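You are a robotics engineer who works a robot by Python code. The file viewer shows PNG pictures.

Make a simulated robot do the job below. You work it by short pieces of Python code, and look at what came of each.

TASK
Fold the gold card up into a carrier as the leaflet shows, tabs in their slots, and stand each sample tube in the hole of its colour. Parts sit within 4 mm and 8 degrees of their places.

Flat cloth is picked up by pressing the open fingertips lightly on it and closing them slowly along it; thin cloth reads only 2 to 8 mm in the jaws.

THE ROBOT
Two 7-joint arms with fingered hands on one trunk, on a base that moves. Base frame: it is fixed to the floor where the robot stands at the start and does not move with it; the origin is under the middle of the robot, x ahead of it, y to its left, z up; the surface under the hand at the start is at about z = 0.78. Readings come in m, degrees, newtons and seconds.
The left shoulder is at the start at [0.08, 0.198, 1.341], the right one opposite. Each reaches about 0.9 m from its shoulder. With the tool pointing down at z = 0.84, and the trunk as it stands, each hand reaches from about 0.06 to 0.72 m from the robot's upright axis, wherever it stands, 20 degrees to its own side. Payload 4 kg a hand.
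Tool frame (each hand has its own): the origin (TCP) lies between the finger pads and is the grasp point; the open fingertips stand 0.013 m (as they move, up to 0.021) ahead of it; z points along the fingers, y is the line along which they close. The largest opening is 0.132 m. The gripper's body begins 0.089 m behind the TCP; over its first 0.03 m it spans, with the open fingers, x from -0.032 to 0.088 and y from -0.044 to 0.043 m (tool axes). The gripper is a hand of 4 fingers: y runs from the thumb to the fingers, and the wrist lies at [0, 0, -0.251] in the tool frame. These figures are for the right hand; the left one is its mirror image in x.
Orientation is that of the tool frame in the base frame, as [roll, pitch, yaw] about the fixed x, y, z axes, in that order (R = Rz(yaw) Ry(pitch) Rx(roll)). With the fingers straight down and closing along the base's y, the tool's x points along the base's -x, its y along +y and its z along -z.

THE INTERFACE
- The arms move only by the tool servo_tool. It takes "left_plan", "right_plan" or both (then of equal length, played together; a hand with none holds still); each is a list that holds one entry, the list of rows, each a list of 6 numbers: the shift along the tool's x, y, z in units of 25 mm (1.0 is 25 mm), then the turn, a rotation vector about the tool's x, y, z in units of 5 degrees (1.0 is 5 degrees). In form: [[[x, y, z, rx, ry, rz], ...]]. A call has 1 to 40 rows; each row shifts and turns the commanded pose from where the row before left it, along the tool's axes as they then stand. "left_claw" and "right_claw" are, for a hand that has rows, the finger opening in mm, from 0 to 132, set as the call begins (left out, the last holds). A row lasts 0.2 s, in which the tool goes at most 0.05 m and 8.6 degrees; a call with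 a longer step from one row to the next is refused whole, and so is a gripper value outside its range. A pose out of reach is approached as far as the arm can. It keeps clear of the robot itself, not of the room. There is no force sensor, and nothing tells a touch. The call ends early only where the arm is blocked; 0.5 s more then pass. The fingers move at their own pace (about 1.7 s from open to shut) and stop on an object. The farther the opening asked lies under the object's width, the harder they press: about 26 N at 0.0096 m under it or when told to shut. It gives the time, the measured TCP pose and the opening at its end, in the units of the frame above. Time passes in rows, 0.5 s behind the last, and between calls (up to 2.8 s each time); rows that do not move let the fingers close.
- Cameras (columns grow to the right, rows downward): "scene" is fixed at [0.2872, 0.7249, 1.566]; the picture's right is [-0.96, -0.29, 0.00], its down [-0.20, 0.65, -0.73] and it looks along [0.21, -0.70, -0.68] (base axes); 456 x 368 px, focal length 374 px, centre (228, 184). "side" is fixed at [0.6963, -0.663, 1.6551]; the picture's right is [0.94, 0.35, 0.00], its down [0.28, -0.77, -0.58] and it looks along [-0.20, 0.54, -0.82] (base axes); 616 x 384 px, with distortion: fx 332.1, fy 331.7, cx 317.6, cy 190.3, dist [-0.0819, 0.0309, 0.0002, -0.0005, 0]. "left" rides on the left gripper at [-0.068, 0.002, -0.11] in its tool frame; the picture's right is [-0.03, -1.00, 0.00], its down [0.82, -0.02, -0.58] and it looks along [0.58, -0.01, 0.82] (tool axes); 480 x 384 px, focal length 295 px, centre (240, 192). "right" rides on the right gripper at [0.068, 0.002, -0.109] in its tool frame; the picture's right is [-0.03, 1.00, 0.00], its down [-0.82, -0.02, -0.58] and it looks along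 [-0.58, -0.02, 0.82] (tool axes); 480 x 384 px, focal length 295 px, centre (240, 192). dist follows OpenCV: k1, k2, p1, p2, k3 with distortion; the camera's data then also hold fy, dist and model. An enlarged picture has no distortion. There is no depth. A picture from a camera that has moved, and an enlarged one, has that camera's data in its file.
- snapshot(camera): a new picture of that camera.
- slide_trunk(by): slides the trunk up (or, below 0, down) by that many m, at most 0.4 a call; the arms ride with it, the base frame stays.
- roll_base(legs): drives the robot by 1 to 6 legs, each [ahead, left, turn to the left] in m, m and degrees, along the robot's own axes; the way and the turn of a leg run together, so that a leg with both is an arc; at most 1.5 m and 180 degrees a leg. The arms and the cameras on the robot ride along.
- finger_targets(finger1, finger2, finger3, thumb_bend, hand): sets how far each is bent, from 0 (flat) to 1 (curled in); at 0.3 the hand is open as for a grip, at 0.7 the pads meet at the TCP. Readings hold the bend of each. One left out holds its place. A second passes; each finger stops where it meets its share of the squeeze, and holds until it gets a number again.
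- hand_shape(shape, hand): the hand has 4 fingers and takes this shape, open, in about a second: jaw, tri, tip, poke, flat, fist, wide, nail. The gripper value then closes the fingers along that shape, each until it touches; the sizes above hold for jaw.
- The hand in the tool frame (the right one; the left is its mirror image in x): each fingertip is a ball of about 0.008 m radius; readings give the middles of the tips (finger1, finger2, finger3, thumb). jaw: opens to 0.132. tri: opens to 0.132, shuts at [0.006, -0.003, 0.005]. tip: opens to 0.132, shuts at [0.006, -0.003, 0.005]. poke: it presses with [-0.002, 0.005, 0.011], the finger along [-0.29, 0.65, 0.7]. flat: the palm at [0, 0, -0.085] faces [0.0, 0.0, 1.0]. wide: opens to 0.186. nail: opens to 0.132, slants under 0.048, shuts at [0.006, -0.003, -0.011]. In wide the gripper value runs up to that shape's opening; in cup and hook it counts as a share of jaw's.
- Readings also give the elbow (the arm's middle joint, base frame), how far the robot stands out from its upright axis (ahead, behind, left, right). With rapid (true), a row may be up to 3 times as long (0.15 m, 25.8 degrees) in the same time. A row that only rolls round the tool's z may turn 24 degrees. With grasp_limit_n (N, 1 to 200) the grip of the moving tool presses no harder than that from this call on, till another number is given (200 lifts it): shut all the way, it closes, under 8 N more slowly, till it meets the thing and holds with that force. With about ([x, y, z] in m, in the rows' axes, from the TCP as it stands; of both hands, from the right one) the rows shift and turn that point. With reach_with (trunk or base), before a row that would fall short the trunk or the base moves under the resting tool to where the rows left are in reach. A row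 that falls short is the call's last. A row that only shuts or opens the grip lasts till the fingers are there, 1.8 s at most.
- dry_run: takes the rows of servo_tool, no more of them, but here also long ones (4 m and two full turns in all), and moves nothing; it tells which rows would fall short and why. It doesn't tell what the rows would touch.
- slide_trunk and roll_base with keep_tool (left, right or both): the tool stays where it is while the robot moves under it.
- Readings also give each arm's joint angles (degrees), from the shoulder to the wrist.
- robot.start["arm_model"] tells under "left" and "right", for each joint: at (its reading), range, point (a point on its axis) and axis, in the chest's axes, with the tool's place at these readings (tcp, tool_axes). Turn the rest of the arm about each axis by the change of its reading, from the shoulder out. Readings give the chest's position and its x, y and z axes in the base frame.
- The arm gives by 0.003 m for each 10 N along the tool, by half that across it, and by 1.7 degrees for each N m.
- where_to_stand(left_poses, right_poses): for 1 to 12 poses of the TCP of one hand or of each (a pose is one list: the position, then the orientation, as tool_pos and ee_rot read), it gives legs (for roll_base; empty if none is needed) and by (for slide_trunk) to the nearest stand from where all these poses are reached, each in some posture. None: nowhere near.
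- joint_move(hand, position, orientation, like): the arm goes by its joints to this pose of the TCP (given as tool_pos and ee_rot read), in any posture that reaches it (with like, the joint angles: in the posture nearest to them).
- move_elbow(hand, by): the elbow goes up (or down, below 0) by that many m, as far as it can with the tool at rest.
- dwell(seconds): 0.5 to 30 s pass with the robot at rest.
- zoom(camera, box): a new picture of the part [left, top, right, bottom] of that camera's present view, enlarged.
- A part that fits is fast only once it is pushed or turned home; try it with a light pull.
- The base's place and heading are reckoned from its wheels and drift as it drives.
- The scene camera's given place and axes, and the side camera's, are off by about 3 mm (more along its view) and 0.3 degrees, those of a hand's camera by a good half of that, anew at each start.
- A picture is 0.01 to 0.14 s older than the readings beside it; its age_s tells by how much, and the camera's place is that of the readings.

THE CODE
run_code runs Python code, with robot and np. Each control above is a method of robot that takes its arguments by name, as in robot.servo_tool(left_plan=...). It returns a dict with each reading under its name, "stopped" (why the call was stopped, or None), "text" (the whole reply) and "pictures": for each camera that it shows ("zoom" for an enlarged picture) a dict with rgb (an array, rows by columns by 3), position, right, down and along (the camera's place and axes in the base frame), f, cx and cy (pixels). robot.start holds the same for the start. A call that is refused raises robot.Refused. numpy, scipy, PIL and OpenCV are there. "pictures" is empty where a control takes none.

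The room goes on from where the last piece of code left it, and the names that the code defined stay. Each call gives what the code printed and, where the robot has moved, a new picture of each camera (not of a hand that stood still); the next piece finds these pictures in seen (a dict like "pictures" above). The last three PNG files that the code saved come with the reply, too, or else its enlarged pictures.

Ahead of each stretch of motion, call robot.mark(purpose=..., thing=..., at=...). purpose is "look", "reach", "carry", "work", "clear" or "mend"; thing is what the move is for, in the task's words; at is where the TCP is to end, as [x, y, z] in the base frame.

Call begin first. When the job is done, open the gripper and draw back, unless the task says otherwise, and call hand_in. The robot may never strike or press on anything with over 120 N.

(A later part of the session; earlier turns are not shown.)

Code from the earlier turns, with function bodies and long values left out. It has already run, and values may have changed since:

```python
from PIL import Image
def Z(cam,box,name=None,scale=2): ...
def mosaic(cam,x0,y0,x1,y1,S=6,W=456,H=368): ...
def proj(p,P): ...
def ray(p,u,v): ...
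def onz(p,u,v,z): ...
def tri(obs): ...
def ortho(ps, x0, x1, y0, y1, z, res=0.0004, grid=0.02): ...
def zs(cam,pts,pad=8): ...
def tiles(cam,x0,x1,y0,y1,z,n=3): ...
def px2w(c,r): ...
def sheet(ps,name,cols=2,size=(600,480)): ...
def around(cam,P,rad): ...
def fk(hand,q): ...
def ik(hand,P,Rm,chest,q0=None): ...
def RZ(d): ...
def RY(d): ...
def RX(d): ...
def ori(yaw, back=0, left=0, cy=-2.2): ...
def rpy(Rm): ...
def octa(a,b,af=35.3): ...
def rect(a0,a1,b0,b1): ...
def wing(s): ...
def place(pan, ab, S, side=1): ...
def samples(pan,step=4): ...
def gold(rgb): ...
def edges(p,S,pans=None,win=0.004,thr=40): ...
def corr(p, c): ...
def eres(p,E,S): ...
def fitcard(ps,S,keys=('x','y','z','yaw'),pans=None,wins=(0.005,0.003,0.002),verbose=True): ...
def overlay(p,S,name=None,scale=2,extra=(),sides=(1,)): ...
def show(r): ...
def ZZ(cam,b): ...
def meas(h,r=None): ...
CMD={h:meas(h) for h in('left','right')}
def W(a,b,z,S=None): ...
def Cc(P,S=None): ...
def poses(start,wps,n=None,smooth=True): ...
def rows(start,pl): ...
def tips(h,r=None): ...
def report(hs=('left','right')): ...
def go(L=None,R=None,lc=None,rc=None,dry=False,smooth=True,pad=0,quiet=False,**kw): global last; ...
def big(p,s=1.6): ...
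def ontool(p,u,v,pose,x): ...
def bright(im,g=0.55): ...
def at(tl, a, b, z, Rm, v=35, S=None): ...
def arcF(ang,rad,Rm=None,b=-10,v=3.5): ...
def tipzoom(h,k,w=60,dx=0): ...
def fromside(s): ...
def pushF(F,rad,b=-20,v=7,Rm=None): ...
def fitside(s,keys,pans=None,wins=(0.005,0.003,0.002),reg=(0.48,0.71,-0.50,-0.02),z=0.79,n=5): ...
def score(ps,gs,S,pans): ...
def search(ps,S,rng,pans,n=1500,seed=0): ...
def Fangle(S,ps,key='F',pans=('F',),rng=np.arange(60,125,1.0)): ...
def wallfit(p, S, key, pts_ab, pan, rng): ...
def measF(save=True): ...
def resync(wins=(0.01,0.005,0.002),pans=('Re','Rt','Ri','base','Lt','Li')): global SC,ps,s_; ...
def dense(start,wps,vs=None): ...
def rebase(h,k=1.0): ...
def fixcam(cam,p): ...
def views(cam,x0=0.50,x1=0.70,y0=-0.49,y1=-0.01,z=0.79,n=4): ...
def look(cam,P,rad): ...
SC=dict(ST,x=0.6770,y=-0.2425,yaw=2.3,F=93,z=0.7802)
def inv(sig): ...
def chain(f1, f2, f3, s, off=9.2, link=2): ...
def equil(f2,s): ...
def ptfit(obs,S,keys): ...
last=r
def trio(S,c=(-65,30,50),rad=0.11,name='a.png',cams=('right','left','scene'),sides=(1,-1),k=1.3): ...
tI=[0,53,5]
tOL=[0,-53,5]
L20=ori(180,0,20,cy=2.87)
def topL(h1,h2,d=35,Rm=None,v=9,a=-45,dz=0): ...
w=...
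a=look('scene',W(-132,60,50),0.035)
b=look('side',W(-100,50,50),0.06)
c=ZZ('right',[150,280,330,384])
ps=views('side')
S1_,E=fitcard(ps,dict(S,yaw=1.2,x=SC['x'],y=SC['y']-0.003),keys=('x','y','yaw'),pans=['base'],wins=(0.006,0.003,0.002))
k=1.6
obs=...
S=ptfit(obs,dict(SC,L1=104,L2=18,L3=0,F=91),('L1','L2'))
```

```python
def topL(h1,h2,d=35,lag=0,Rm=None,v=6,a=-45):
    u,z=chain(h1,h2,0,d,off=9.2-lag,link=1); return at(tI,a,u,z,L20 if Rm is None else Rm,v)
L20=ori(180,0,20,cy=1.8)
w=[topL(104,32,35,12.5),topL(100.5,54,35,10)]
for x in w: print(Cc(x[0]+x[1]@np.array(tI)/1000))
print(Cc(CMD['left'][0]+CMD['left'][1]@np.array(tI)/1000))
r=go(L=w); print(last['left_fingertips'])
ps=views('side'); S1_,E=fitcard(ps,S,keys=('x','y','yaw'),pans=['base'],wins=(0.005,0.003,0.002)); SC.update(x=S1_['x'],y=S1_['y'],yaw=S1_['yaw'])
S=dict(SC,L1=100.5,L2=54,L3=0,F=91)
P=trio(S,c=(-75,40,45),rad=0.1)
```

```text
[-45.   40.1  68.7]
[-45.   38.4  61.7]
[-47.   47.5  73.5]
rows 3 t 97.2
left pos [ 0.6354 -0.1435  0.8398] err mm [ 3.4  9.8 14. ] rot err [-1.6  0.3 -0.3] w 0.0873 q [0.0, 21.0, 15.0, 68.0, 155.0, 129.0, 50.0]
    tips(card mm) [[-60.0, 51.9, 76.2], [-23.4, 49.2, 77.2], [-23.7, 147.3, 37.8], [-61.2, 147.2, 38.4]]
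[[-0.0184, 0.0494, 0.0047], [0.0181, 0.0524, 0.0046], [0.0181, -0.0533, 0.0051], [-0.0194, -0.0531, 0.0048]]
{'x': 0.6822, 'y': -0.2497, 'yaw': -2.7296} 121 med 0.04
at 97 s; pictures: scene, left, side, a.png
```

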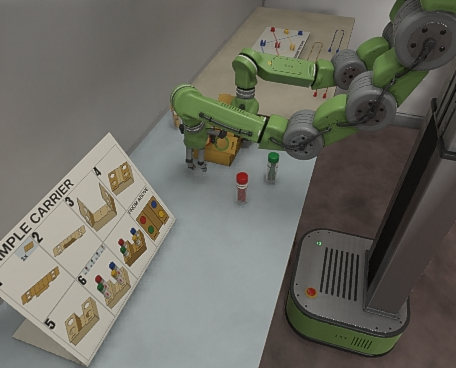

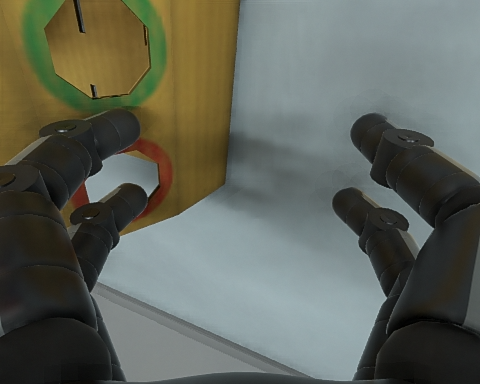

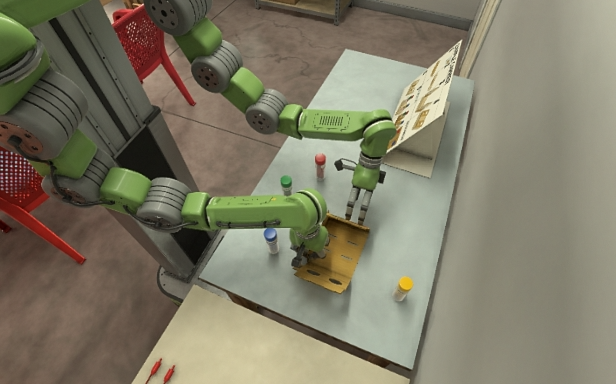

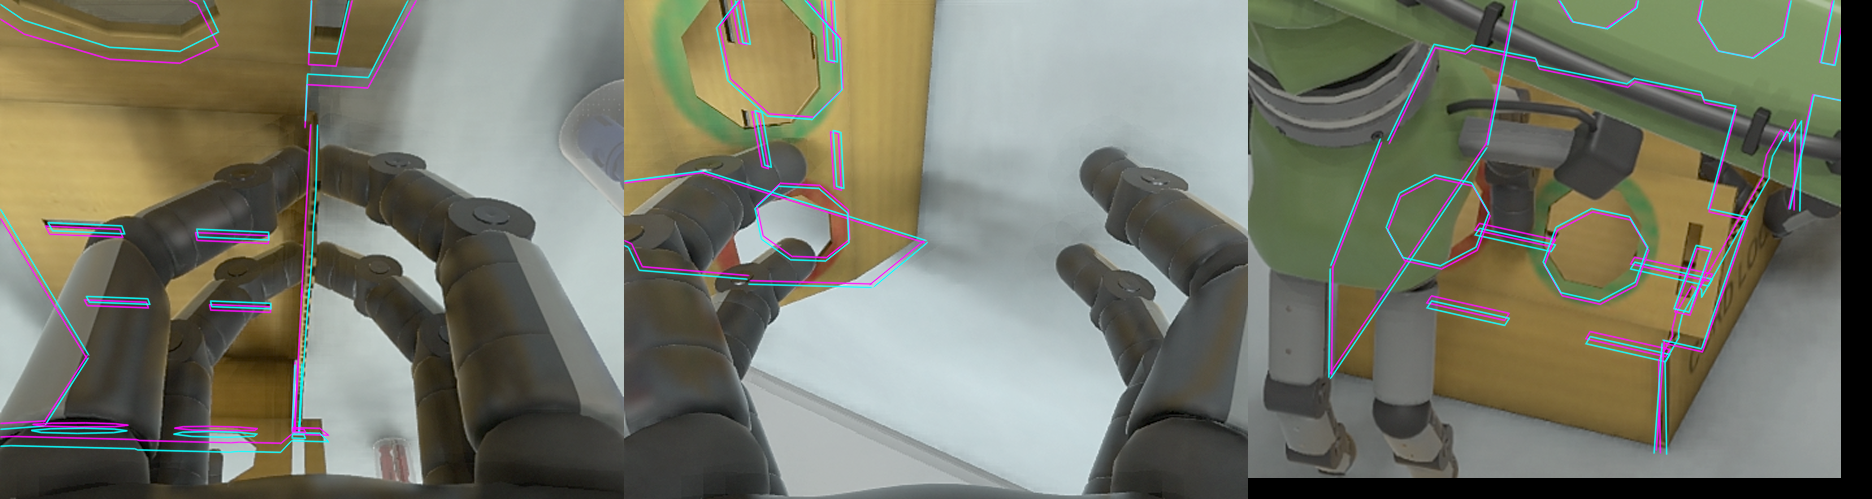

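```python
a=look('scene',W(-132,60,50),0.035); b=look('side',W(-80,40,70),0.09); c=ZZ('right',[150,280,330,384]); report(['right']); print(last['right_fingertips'],last['chest position'],last['left_elbow'],last['right_elbow'])
sheet([bright(big(a,1.6),0.7),bright(big(b,1.5),0.7)],'a.png',2); Image.fromarray(bright(big(c,1.6),0.6)).save('b.png')
d1=robot.zoom(camera='scene',box=[160,70,310,190])['pictures']['zoom']; Image.fromarray(bright(big(d1,2),0.7)).save('c.png')
```

```text
right pos [ 0.5478 -0.2997  0.8112] err mm [-1.  -1.6  1.3] rot err [-0.3 -0.4 -0.6] w 0.0015 q [-16.0, -9.0, 53.0, 55.0, 145.0, 121.0, -26.0]
    tips(card mm) [[-137.7, -74.1, 26.6], [-137.0, -37.9, 31.4], [-124.8, -37.2, 30.2], [-125.8, -74.5, 28.2]]
[[0.0179, 0.0073, 0.005], [-0.0184, 0.0037, 0.0045], [-0.018, -0.0085, 0.0057], [0.0191, -0.0045, 0.0033]] [0.0608, -0.2517, 1.3047] [0.3276, -0.0563, 1.0315] [0.2537, -0.4189, 1.044]
at 97 s; pictures: a.png, b.png, c.png
```

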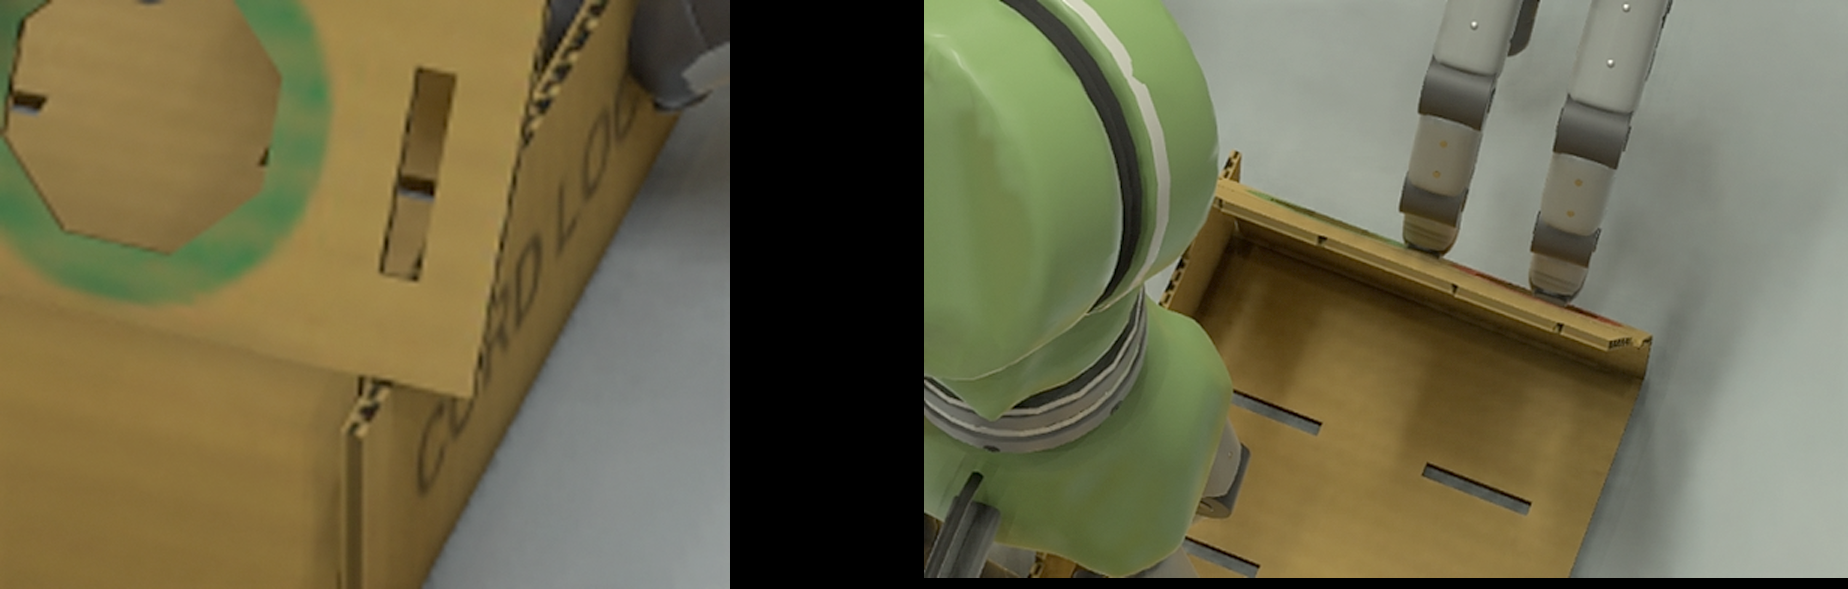

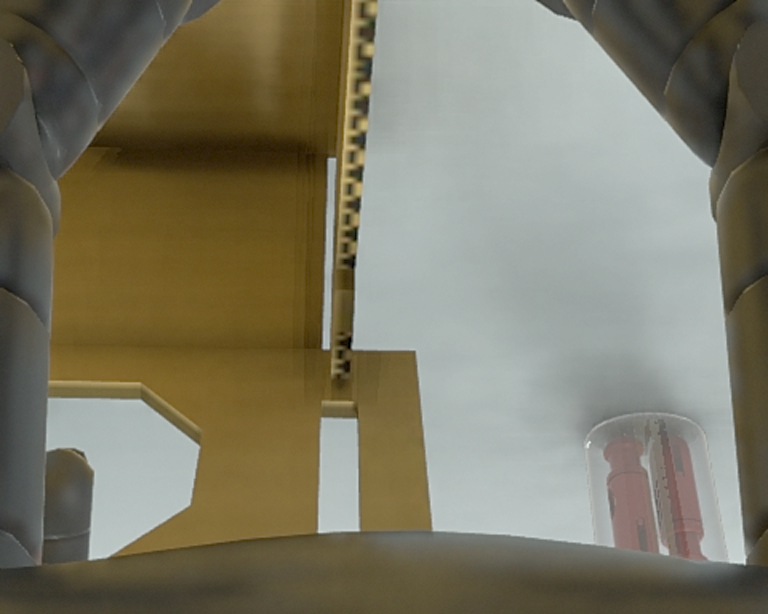

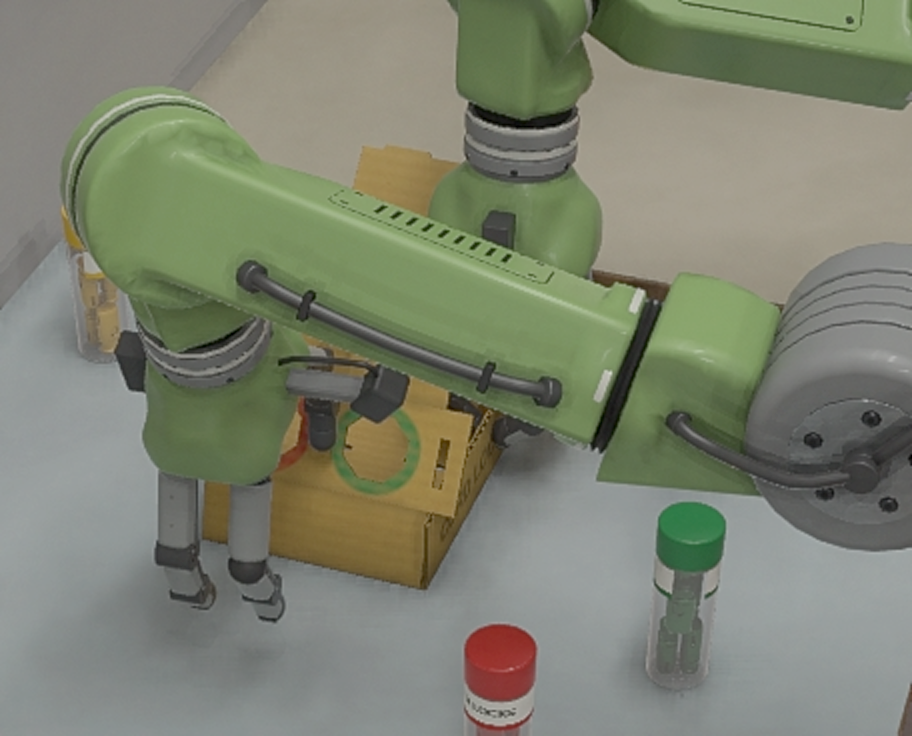

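```python
SC.update(x=0.680,y=-0.243,yaw=0.5)
L20=ori(180,0,20,cy=0.8)
def flapL(h1,h2,h3,s=28,lag=0,Rm=None,v=8,a=-81):
    u,z=chain(h1,h2,h3,s,off=9.4-lag,link=2); return at(tI,a,u,z,L20 if Rm is None else Rm,v)
w=[topL(104,14,33,0,v=8),topL(92,6,35,0,v=9,a=-50),flapL(92,6,2,28,0,v=14),flapL(102,11,4,29,0,v=8)]
robot.mark(purpose='mend',thing='left top of the gold card',at=w[-1][0].tolist())
r=go(L=w); print(last['left_fingertips']); report(['right'])
def base_sync(S,wins=(0.008,0.004,0.002),pans=('base',)):
    ps=views('side',n=3,y0=-0.40,y1=-0.1); S1_,E=fitcard(ps,S,keys=('x','y','yaw'),pans=list(pans),wins=wins); SC.update(x=S1_['x'],y=S1_['y'],yaw=S1_['yaw'])
base_sync(dict(SC,L1=102,L2=11))
S=dict(SC,L1=102,L2=11,L3=4,F=91)
P=trio(S,c=(-75,40,55),rad=0.11)
```

```text
rows 16 t 100.9
left pos [ 0.5968 -0.1482  0.8922] err mm [-1.1  0.9  0.7] rot err [0.4 0.2 0.3] w 0.0909 q [-1.0, 10.0, 28.0, 78.0, 139.0, 150.0, 39.0]
    tips(card mm) [[-99.6, 43.6, 127.5], [-63.7, 44.8, 127.9], [-64.9, 144.2, 92.0], [-102.4, 143.7, 92.4]]
[[-0.0178, 0.053, 0.0053], [0.0181, 0.0524, 0.0046], [0.0181, -0.0533, 0.0051], [-0.0194, -0.0531, 0.0048]]
right pos [ 0.5495 -0.2976  0.8111] err mm [0.7 0.5 1.2] rot err [ 0.1 -0.4  0.1] w 0.0017 q [-17.0, -9.0, 54.0, 56.0, 146.0, 121.0, -26.0]
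    tips(card mm) [[-136.2, -71.5, 27.9], [-136.7, -35.0, 31.8], [-123.1, -34.6, 30.2], [-124.1, -71.8, 26.4]]
{'x': 0.6815, 'y': -0.2441, 'yaw': 0.5538} 181 med 0.06
at 101 s; pictures: scene, left, side, a.png
```

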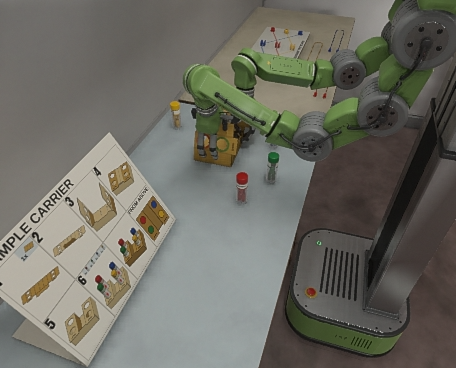

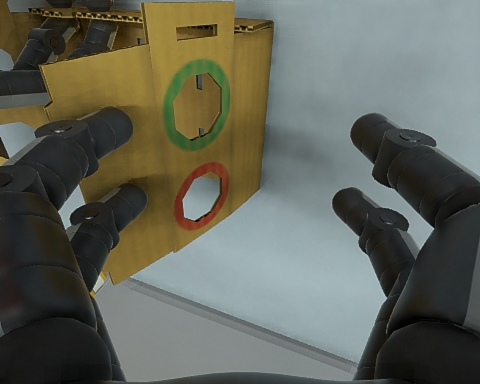

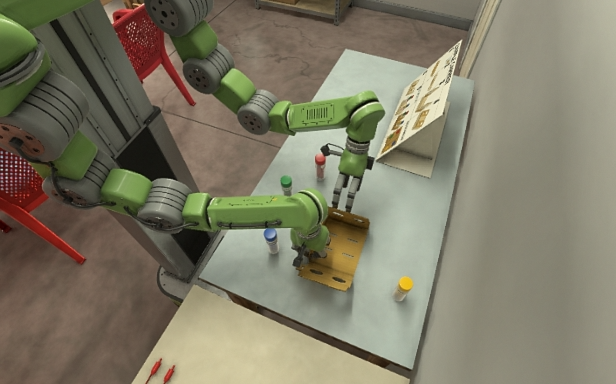

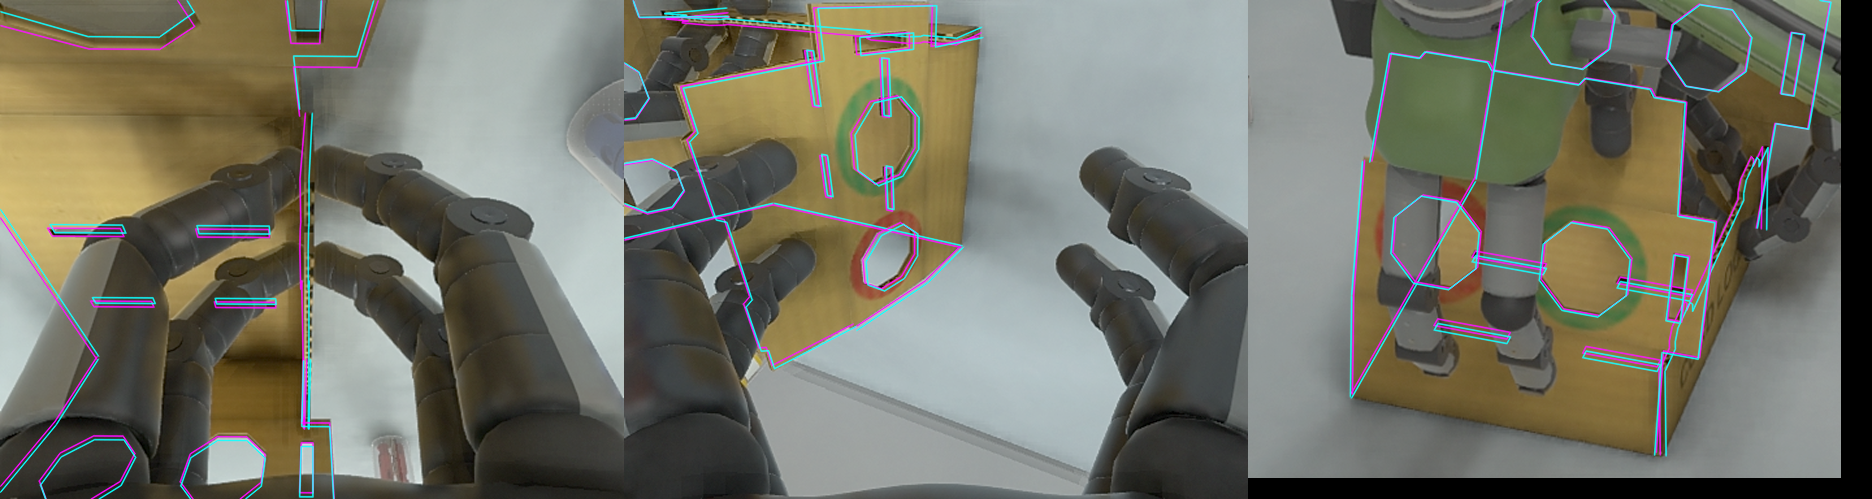

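```python
w=[flapL(104,28,7,29,0,v=6)]
r=go(L=w); print(last['left_fingertips']); report(['right'])
base_sync(dict(SC,L1=104,L2=25))
S=dict(SC,L1=104,L2=26,L3=7,F=91)
P=trio(S,c=(-75,40,55),rad=0.11)
```

```text
rows 8 t 103.0
left pos [ 0.6004 -0.1769  0.8785] err mm [0.7 1.  1.1] rot err [0.2 0.  0.3] w 0.0886 q [-4.0, 12.0, 23.0, 79.0, 144.0, 144.0, 47.0]
    tips(card mm) [[-97.3, 17.0, 114.3], [-61.6, 17.0, 114.3], [-62.9, 116.5, 78.1], [-100.4, 116.1, 78.5]]
[[-0.0173, 0.0523, 0.0047], [0.0184, 0.0526, 0.0048], [0.0181, -0.0533, 0.0051], [-0.0194, -0.0531, 0.0048]]
right pos [ 0.5496 -0.2977  0.8111] err mm [0.8 0.4 1.2] rot err [ 0.1 -0.4 -0. ] w 0.0015 q [-17.0, -9.0, 54.0, 56.0, 146.0, 121.0, -26.0]
    tips(card mm) [[-137.8, -70.4, 27.9], [-138.1, -33.9, 31.8], [-124.5, -33.5, 30.2], [-125.6, -70.7, 26.4]]
{'x': 0.6819, 'y': -0.2448, 'yaw': 0.2654} 183 med 0.06
at 103 s; pictures: scene, left, side, a.png
```

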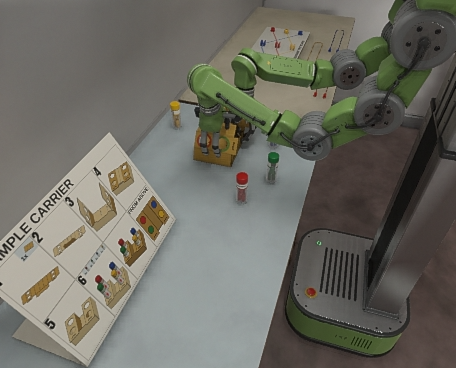

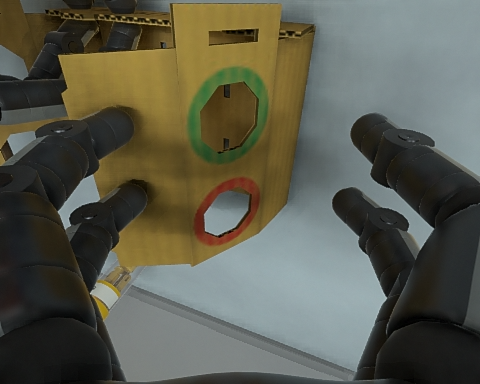

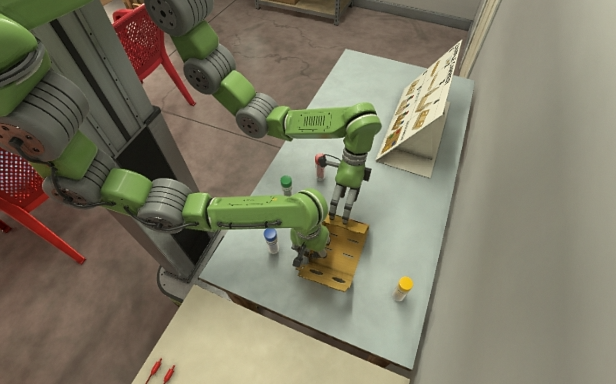

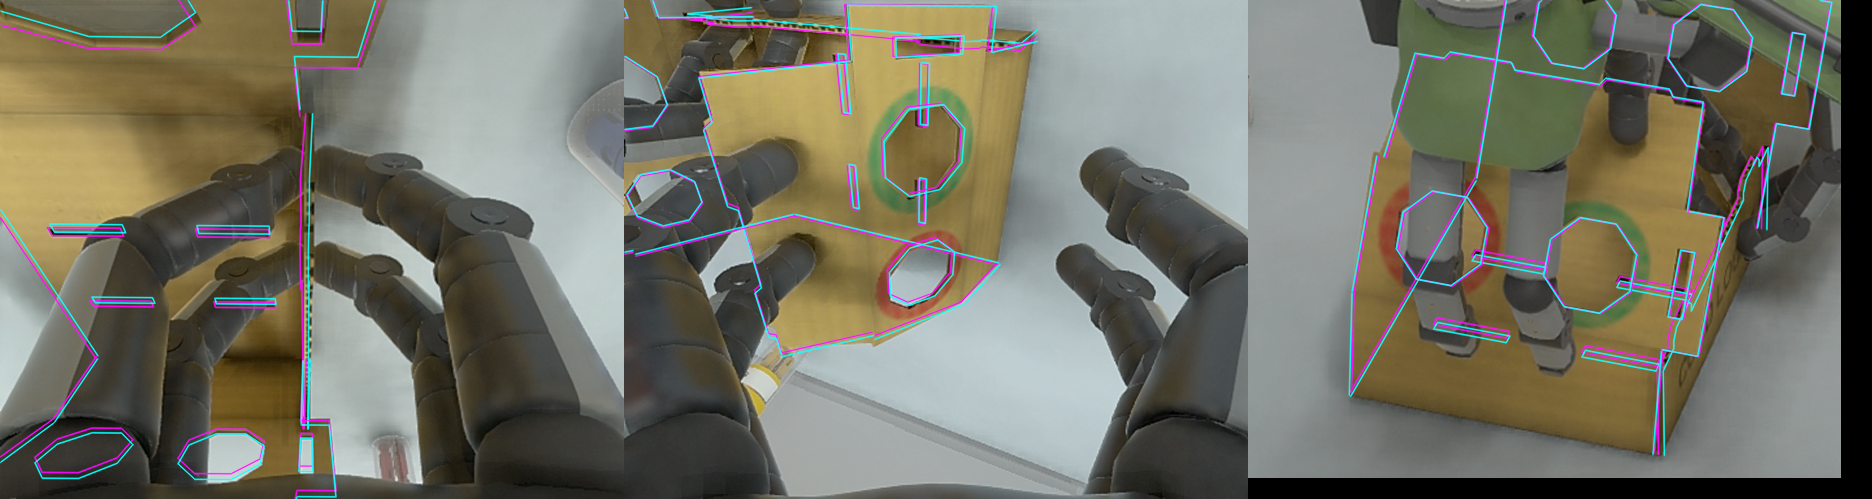

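```python
L20=ori(180,0,20,cy=0.3)
w=[flapL(103,42,10,28,1,v=8),flapL(99,60,11,27,1,v=8)]
robot.mark(purpose='work',thing='left top of the gold card',at=flapL(90,90,12,27)[0].tolist())
r=go(L=w); print(last['left_fingertips']); report(['right'])
base_sync(dict(SC,L1=100,L2=58),wins=(0.004,0.002))
S=dict(SC,L1=99,L2=59,L3=11,F=91)
P=trio(S,c=(-100,45,50),rad=0.07)
```

```text
rows 7 t 104.9
left pos [ 0.5984 -0.1961  0.8432] err mm [-2.2  2.1 -0.9] rot err [0.4 0.3 0.2] w 0.0904 q [-7.0, 14.0, 18.0, 77.0, 151.0, 133.0, 54.0]
    tips(card mm) [[-101.6, -1.9, 78.9], [-64.6, -2.0, 78.7], [-65.5, 97.7, 42.9], [-103.0, 97.4, 43.5]]
[[-0.0186, 0.0524, 0.0047], [0.0184, 0.0526, 0.0048], [0.0181, -0.0533, 0.0051], [-0.0194, -0.0531, 0.0048]]
right pos [ 0.5496 -0.2978  0.8111] err mm [0.8 0.3 1.2] rot err [ 0.1 -0.4 -0. ] w 0.0015 q [-17.0, -9.0, 54.0, 56.0, 146.0, 121.0, -26.0]
    tips(card mm) [[-137.7, -70.4, 27.9], [-138.3, -33.9, 31.8], [-124.7, -33.5, 30.2], [-125.6, -70.7, 26.4]]
{'x': 0.6819, 'y': -0.2449, 'yaw': 0.2503} 176 med 0.06
at 105 s; pictures: scene, left, side, a.png
```

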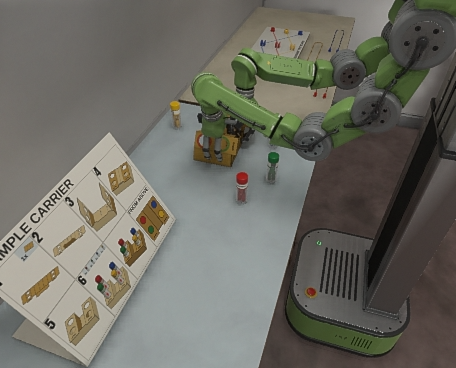

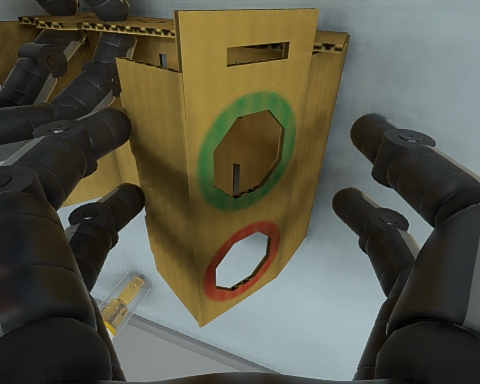

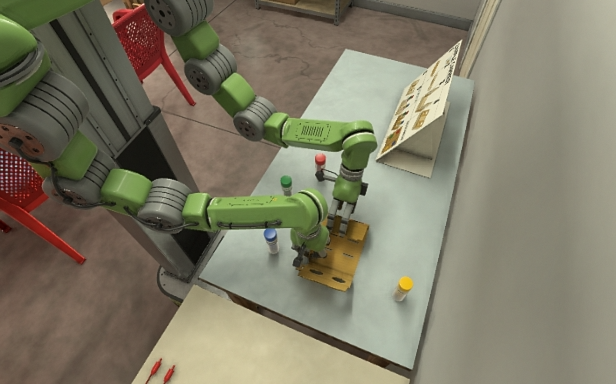

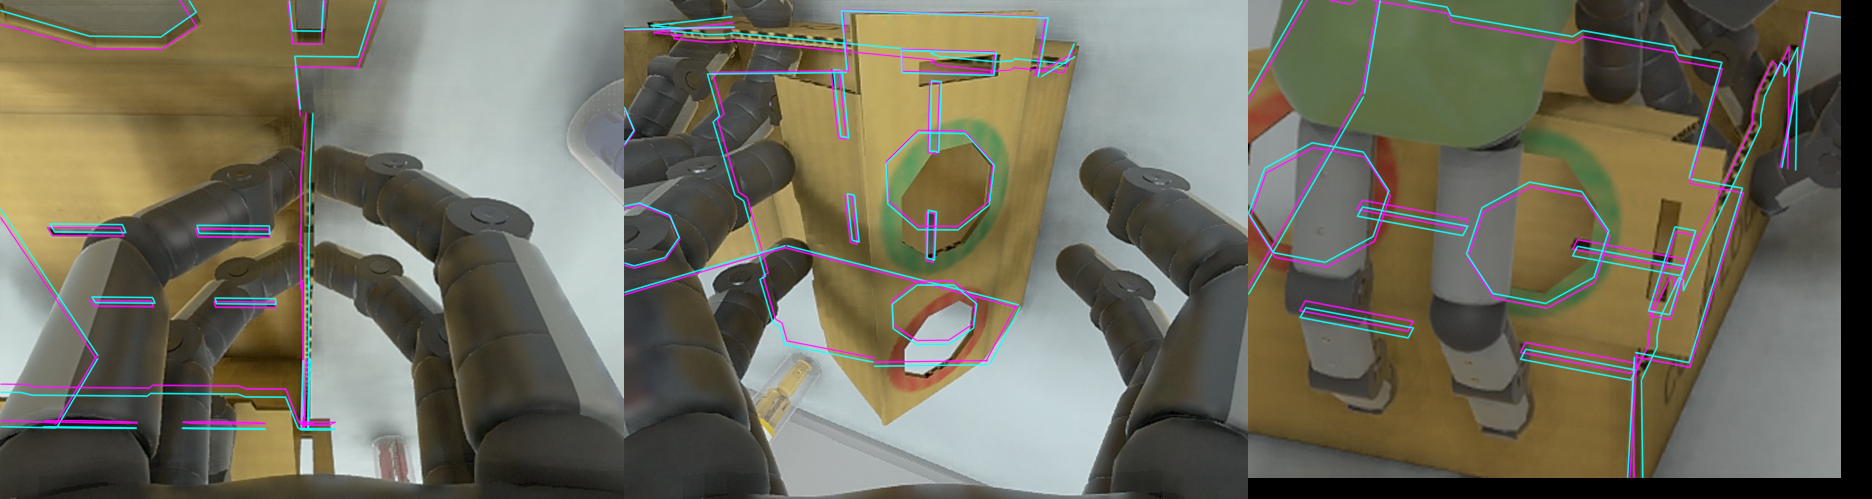

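```python
gl=P['left']; a=ZZ('left',[230,0,370,112]); c=ZZ('right',[190,310,290,384]); d=look('scene',W(-132,62,48),0.025)
obs=[(gl,'Lt',(-143.1,178.6),-1,176,11),(gl,'Lt',(-143.1,124.1),-1,317,9),(gl,'Lt',(0,178.6),-1,200,326),(gl,'Li',(-125.3,221.7),-1,117,58),(gl,'Li',(-6.3,221.7),-1,157,268),(gl,'Le',(0,78.6),-1,307,236)]
S=ptfit(obs,dict(SC,L1=104,L2=25,L3=70,F=91),('L1','L2','L3'))
sheet([bright(big(a,2),0.7),bright(big(c,2),0.6)],'a.png',2); sheet([bright(big(d,1.6),0.7),overlay(gl,S,None,1.5,sides=(-1,))],'b.png',2); print(Cc(tips('left')))
```

```text
{'L1': 104.4396, 'L2': 18.9986, 'L3': 86.0633} res [ 0.1  1.4 -0.3  1.4  0.2 -0.6  0.1  0.7  0.   0.  -1.6  0.2]
[[-101.6   -1.9   78.9]
 [ -64.6   -2.    78.7]
 [ -65.5   97.7   42.9]
 [-103.    97.5   43.5]]
at 105 s; pictures: a.png, b.png
```

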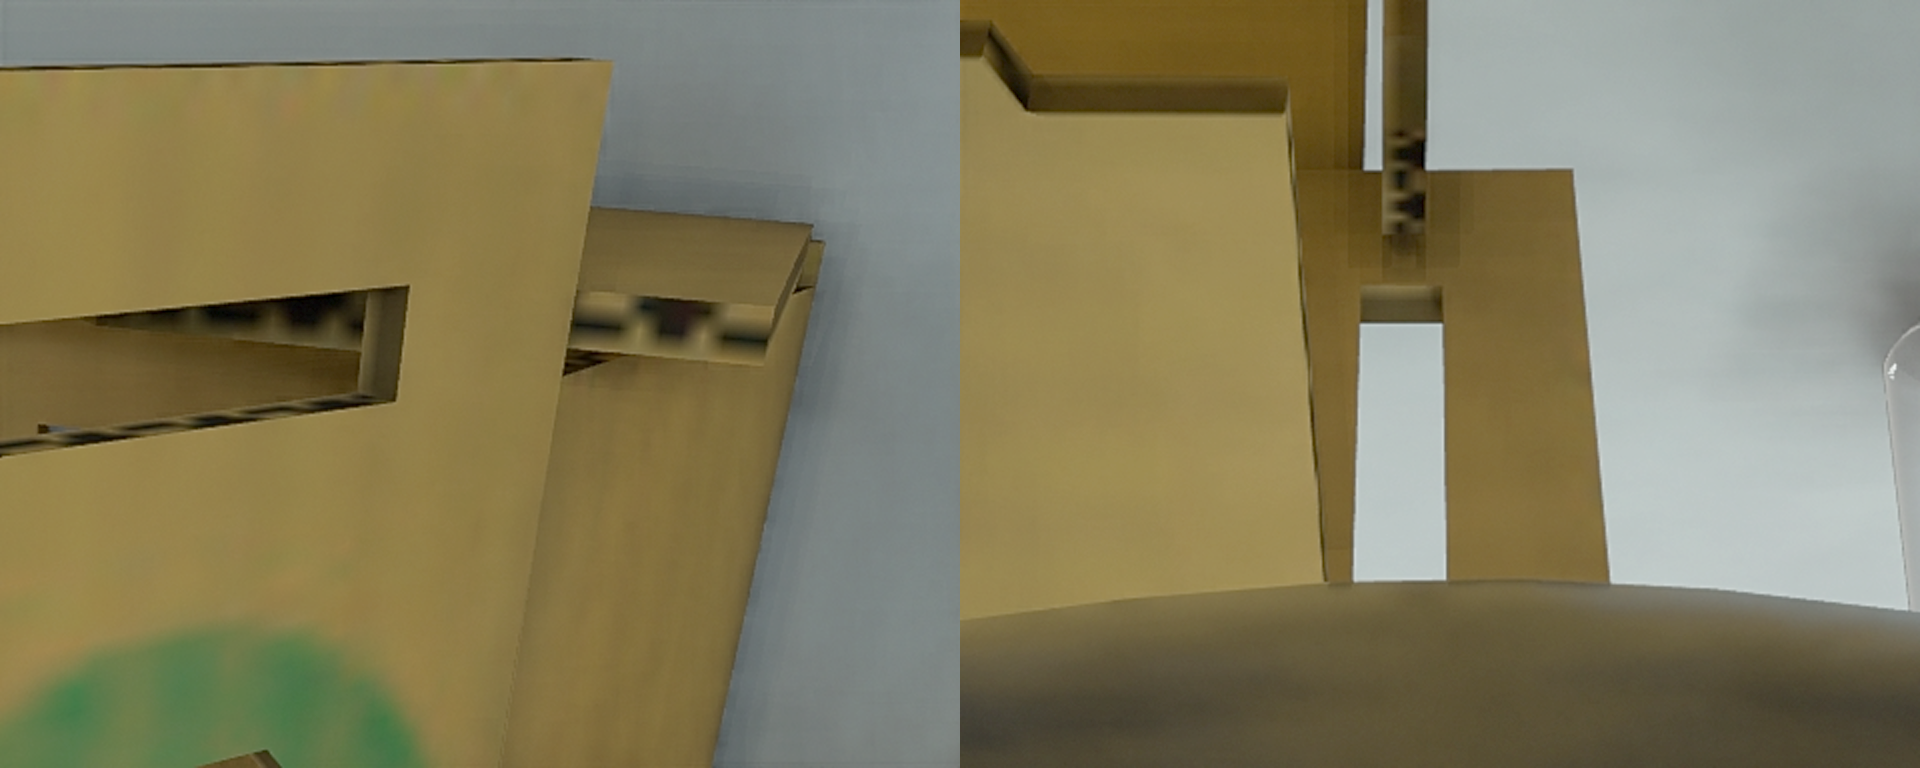

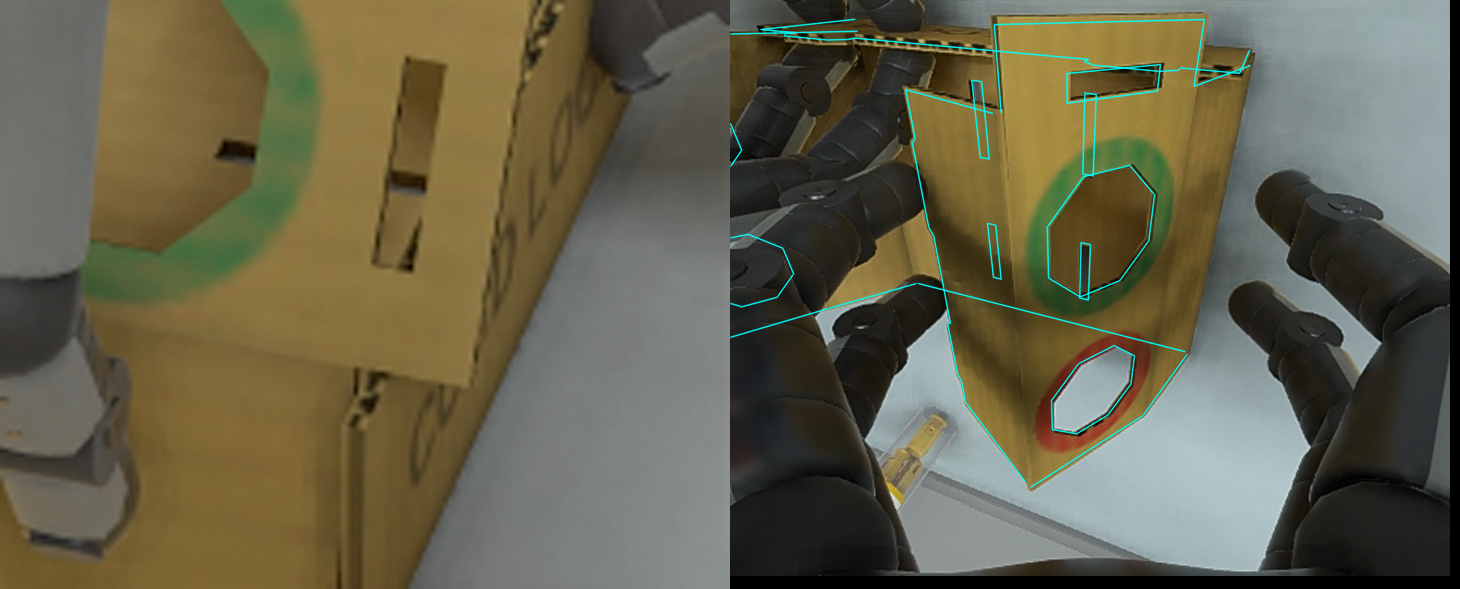

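```python
from scipy.optimize import brentq
def joints(f):
    p=[np.array([78.6,2.6])]; ang=0
    for k,l in enumerate((45.5,54.5)):
        ang+=np.radians(f[k]); p.append(p[-1]+l*np.array([np.cos(ang),np.sin(ang)]))
    return p
def mom(th,mx):
    # moment in units of the yield moment
    if mx<=17: return min(th/17,1)
    if th>=mx: return 1.0
    rest=0.75*(mx-12); return (th-rest)/(mx-rest)
def statics(h1,h2,s,mx):
    def parts(h3):
        J=joints((h1,h2)); C=chain(h1,h2,h3,s,off=1.2); A=np.array([[-(C-j)[1],(C-j)[0]] for j in J])
        Fo=np.linalg.solve(A[:2],[mom(h1,mx[0]),mom(h2,mx[1])]); return Fo,A[2]@Fo
    h3=brentq(lambda h:parts(h)[1]-mom(h,max(mx[2],min(h,200))),max(1,0.75*(mx[2]-12)-25) if mx[2]>17 else -10,mx[2]+0.01 if mx[2]>17 else 17)
    Fo=parts(h3)[0]; t=np.radians(h1+h2+h3); n=np.array([-np.sin(t),np.cos(t)]); tt=np.array([np.cos(t),np.sin(t)])
    return h3,(Fo@tt)/(Fo@n),np.linalg.norm(Fo)*120
for h1,h2 in((104.4,19),(100,30),(96,42),(94,55),(92,70),(91,82),(90,90)):
    for s in (41,33,25):
        try:
            h3,mu,Fm=statics(h1,h2,s,(104.4,h2,86)); print(h1,h2,'s',s,'h3',round(h3),'mu',round(mu,2),'F',round(Fm,1),chain(h1,h2,h3,s).round(1),end=' | ')
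        except Exception as ex: print('x',end=' | ')
    print()
```

```text
104.4 19 s 41 h3 77 mu 0.1 F 2.0 [-4.4 86.7] | 104.4 19 s 33 h3 75 mu 0.08 F 2.4 [ 3.1 90.3] | 104.4 19 s 25 h3 73 mu 0.04 F 2.8 [10.7 93.8] | 
100 30 s 41 h3 76 mu 0.12 F 2.0 [-5.2 79.2] | 100 30 s 33 h3 74 mu 0.11 F 2.3 [ 1.8 83.9] | 100 30 s 25 h3 72 mu 0.08 F 2.6 [ 9.  88.3] | 
96 42 s 41 h3 76 mu 0.15 F 1.9 [-5.9 69.3] | 96 42 s 33 h3 73 mu 0.15 F 2.2 [ 0.4 75. ] | 96 42 s 25 h3 71 mu 0.14 F 2.4 [ 7.  80.3] | 
94 55 s 41 h3 74 mu 0.23 F 1.8 [-7.6 54.9] | 94 55 s 33 h3 72 mu 0.24 F 2.0 [-2.3 61.5] | 94 55 s 25 h3 69 mu 0.23 F 2.2 [ 3.4 67.9] | 
92 70 s 41 h3 72 mu 0.34 F 1.7 [-6.2 37. ] | 92 70 s 33 h3 70 mu 0.35 F 1.8 [-2.4 44.5] | 92 70 s 25 h3 68 mu 0.36 F 2.0 [ 2.  51.8] | 
91 82 s 41 h3 71 mu 0.44 F 1.6 [-2.6 22. ] | 91 82 s 33 h3 69 mu 0.47 F 1.7 [ 0. 30.] | 91 82 s 25 h3 66 mu 0.48 F 1.9 [ 3.1 37.9] | 
90 90 s 41 h3 70 mu 0.5 F 1.6 [ 1.6 12.6] | 90 90 s 33 h3 68 mu 0.53 F 1.7 [ 3.3 20.9] | 90 90 s 25 h3 66 mu 0.56 F 1.8 [ 5.5 29.1] |
at 105 s; pictures: none, as the robot has not moved
```

```python
rebase('left',0.5)
def LI(u,z,lean,a=-82,v=5): return at(tI,a,u,z,ori(180,0,lean,cy=SC['yaw']),v)
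r=go(L=[LI(-3,70,17),LI(-4,60,14)]); print(last['left_fingertips'])
def fitwing(side,S,cam,rng=(12,25,25),n=700):
    # edge search on the outer face in a hand camera
    global place
    gl=robot.snapshot(camera=cam)['pictures'][cam]; return gl
S=dict(SC,L1=95,L2=50,L3=75,F=91)
P=trio(S,c=(-100,45,50),rad=0.07,sides=(-1,))
```

```text
rows 3 t 106.0
left pos [ 0.5995 -0.1972  0.8307] err mm [-0.2 -0.6  1.2] rot err [0.5 0.1 0.2] w 0.0894 q [-10.0, 14.0, 17.0, 76.0, 145.0, 132.0, 56.0]
    tips(card mm) [[-100.5, -4.1, 60.9], [-63.7, -4.3, 59.8], [-64.3, 98.7, 35.8], [-101.8, 98.4, 36.2]]
[[-0.0186, 0.0524, 0.0047], [0.0182, 0.0525, 0.0058], [0.0181, -0.0533, 0.0051], [-0.0194, -0.0531, 0.0048]]
at 106 s; pictures: scene, left, side, a.png
```

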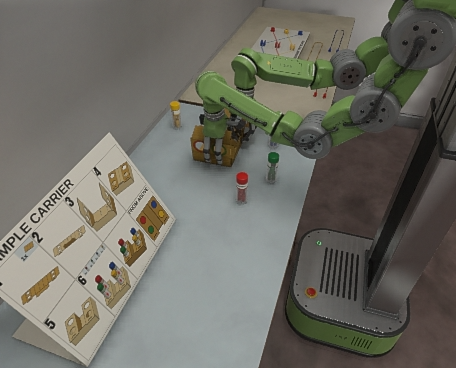

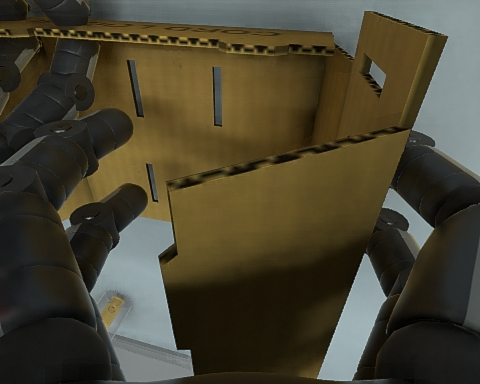

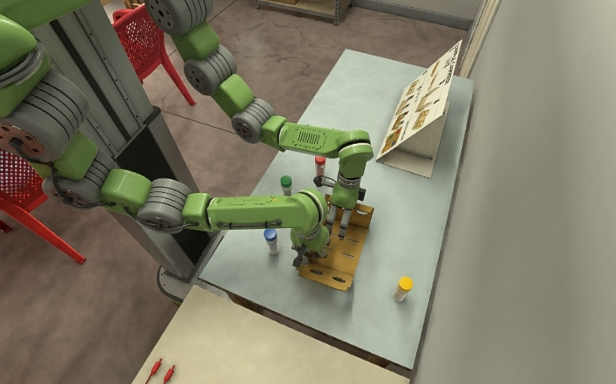

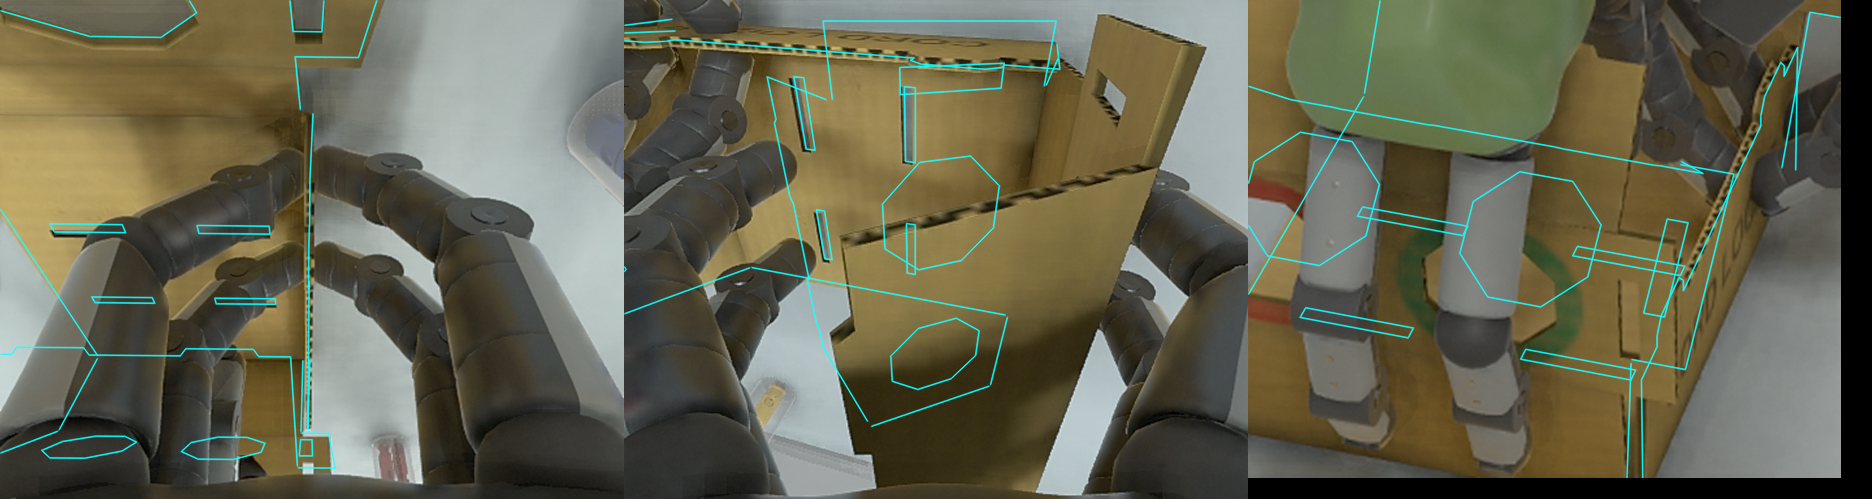

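```python
gl=P['left']
obs=[(gl,'Lt',(-143.1,178.6),1,433,35),(gl,'Lt',(-143.1,124.1),1,365,12),(gl,'Li',(-125.3,221.7),-1,167,183),(gl,'Li',(-128.3,178.6),-1,412,127)]
S=ptfit(obs,dict(SC,L1=78,L2=5,L3=55,F=91),('L1','L2','L3'))
def LF(h1,h2,h3,s,lean,v=10,a=-76,lag=0): 
    u,z=chain(h1,h2,h3,s,off=9.4-lag); return LI(u,z,lean,a,v)
w=[LI(4,95,14,-80,22),LI(25,148,14,-78,26),LI(85,156,16,-76,28),LI(122,132,18,-76,20),LF(69,5,55,28,18,10),LF(84,8,61,28,18,14),LF(96,12,67,28,18,12),LF(96,22,74,27,17,7),LF(95,36,73,26,15,7)]
for x in w: print(Cc(x[0]+x[1]@np.array(tI)/1000),Cc(x[0]+x[1]@np.array(tOL)/1000))
print(joints((68,5)),chain(68,5,55,46,0))
go(L=w,dry=True)
Image.fromarray(overlay(gl,S,None,1.3,sides=(1,-1))).save('a.png')
```

```text
{'L1': 80.2703, 'L2': 5.2483, 'L3': 64.6048} res [-0.6  2.1 -0.1  1.7  1.1 -0.2 -0.6  2. ]
[-80.   4.  95.] [-80.  106.9  69.4]
[-78.  25. 148.] [-78.  127.9 122.4]
[-76.  85. 156.] [-76.  186.9 126.8]
[-76. 122. 132.] [-76.  222.8  99.2]
[-76.   99.6 125.1] [-76.  200.4  92.4]
[-76.   60.8 123.4] [-76.  161.6  90.6]
[-76.   29.9 111.5] [-76.  130.7  78.7]
[-76.   19.9  99.6] [-76.  121.3  68.6]
[-76.   11.3  87.1] [-76.  113.7  59.6]
[array([78.6,  2.6]), array([95.6446    , 44.78686538]), array([111.57885791,  96.90547458])] [ 83.25843004 133.15396925]
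23 every row is in reach
left fingertips at the last pose, as now bent (base frame): [[0.588, -0.235, 0.864], [0.624, -0.234, 0.863], [0.624, -0.132, 0.837], [0.587, -0.132, 0.837]]
at 106 s; pictures: scene, side, a.png
```

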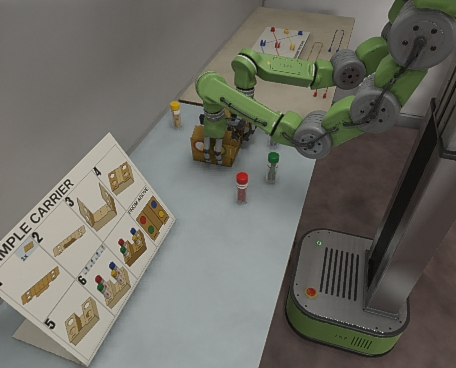

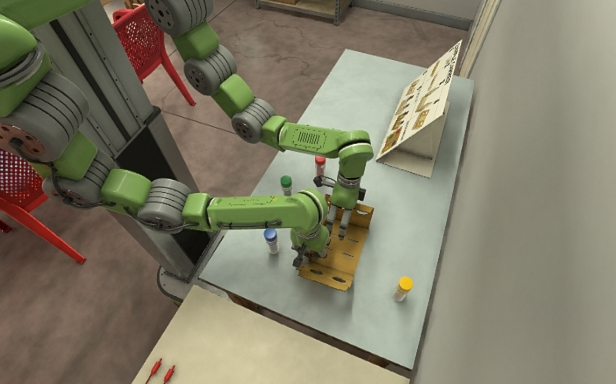

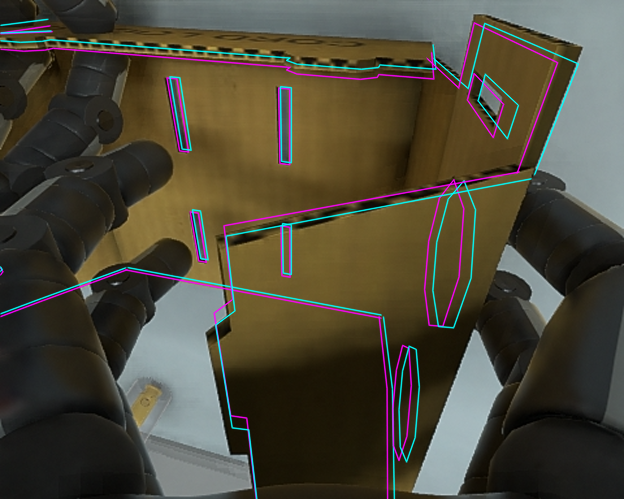

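```python
w=[LI(10,64,14,-81,14),LI(24,96,14,-80,22),LI(36,146,14,-78,26),LI(85,150,16,-76,28),LI(116,132,18,-76,18),LF(69,5,64,27,18,10),LF(84,8,69,27,18,14),LF(95,12,74,27,18,12),LF(95,22,80,26,17,7),LF(94,36,80,25,15,7)]
robot.mark(purpose='mend',thing='left top of the gold card',at=w[-1][0].tolist())
r=go(L=w); print(last['left_fingertips'])
S=dict(SC,L1=94,L2=36,L3=80,F=91)
P=trio(S,c=(-100,45,50),rad=0.07,sides=(-1,))
```

```text
rows 22 t 110.7
left pos [ 0.6061 -0.1791  0.8566] err mm [ 0.5 -0.4  2.6] rot err [ 0.3  0.4 -0.1] w 0.0904 q [-7.0, 15.0, 20.0, 76.0, 142.0, 139.0, 49.0]
    tips(card mm) [[-94.1, 14.2, 88.0], [-56.7, 12.8, 86.6], [-57.5, 116.3, 60.5], [-95.0, 116.3, 61.1]]
[[-0.0186, 0.0524, 0.0047], [0.0188, 0.0535, 0.0061], [0.0181, -0.0533, 0.0051], [-0.0194, -0.0531, 0.0048]]
at 111 s; pictures: scene, left, side, a.png
```

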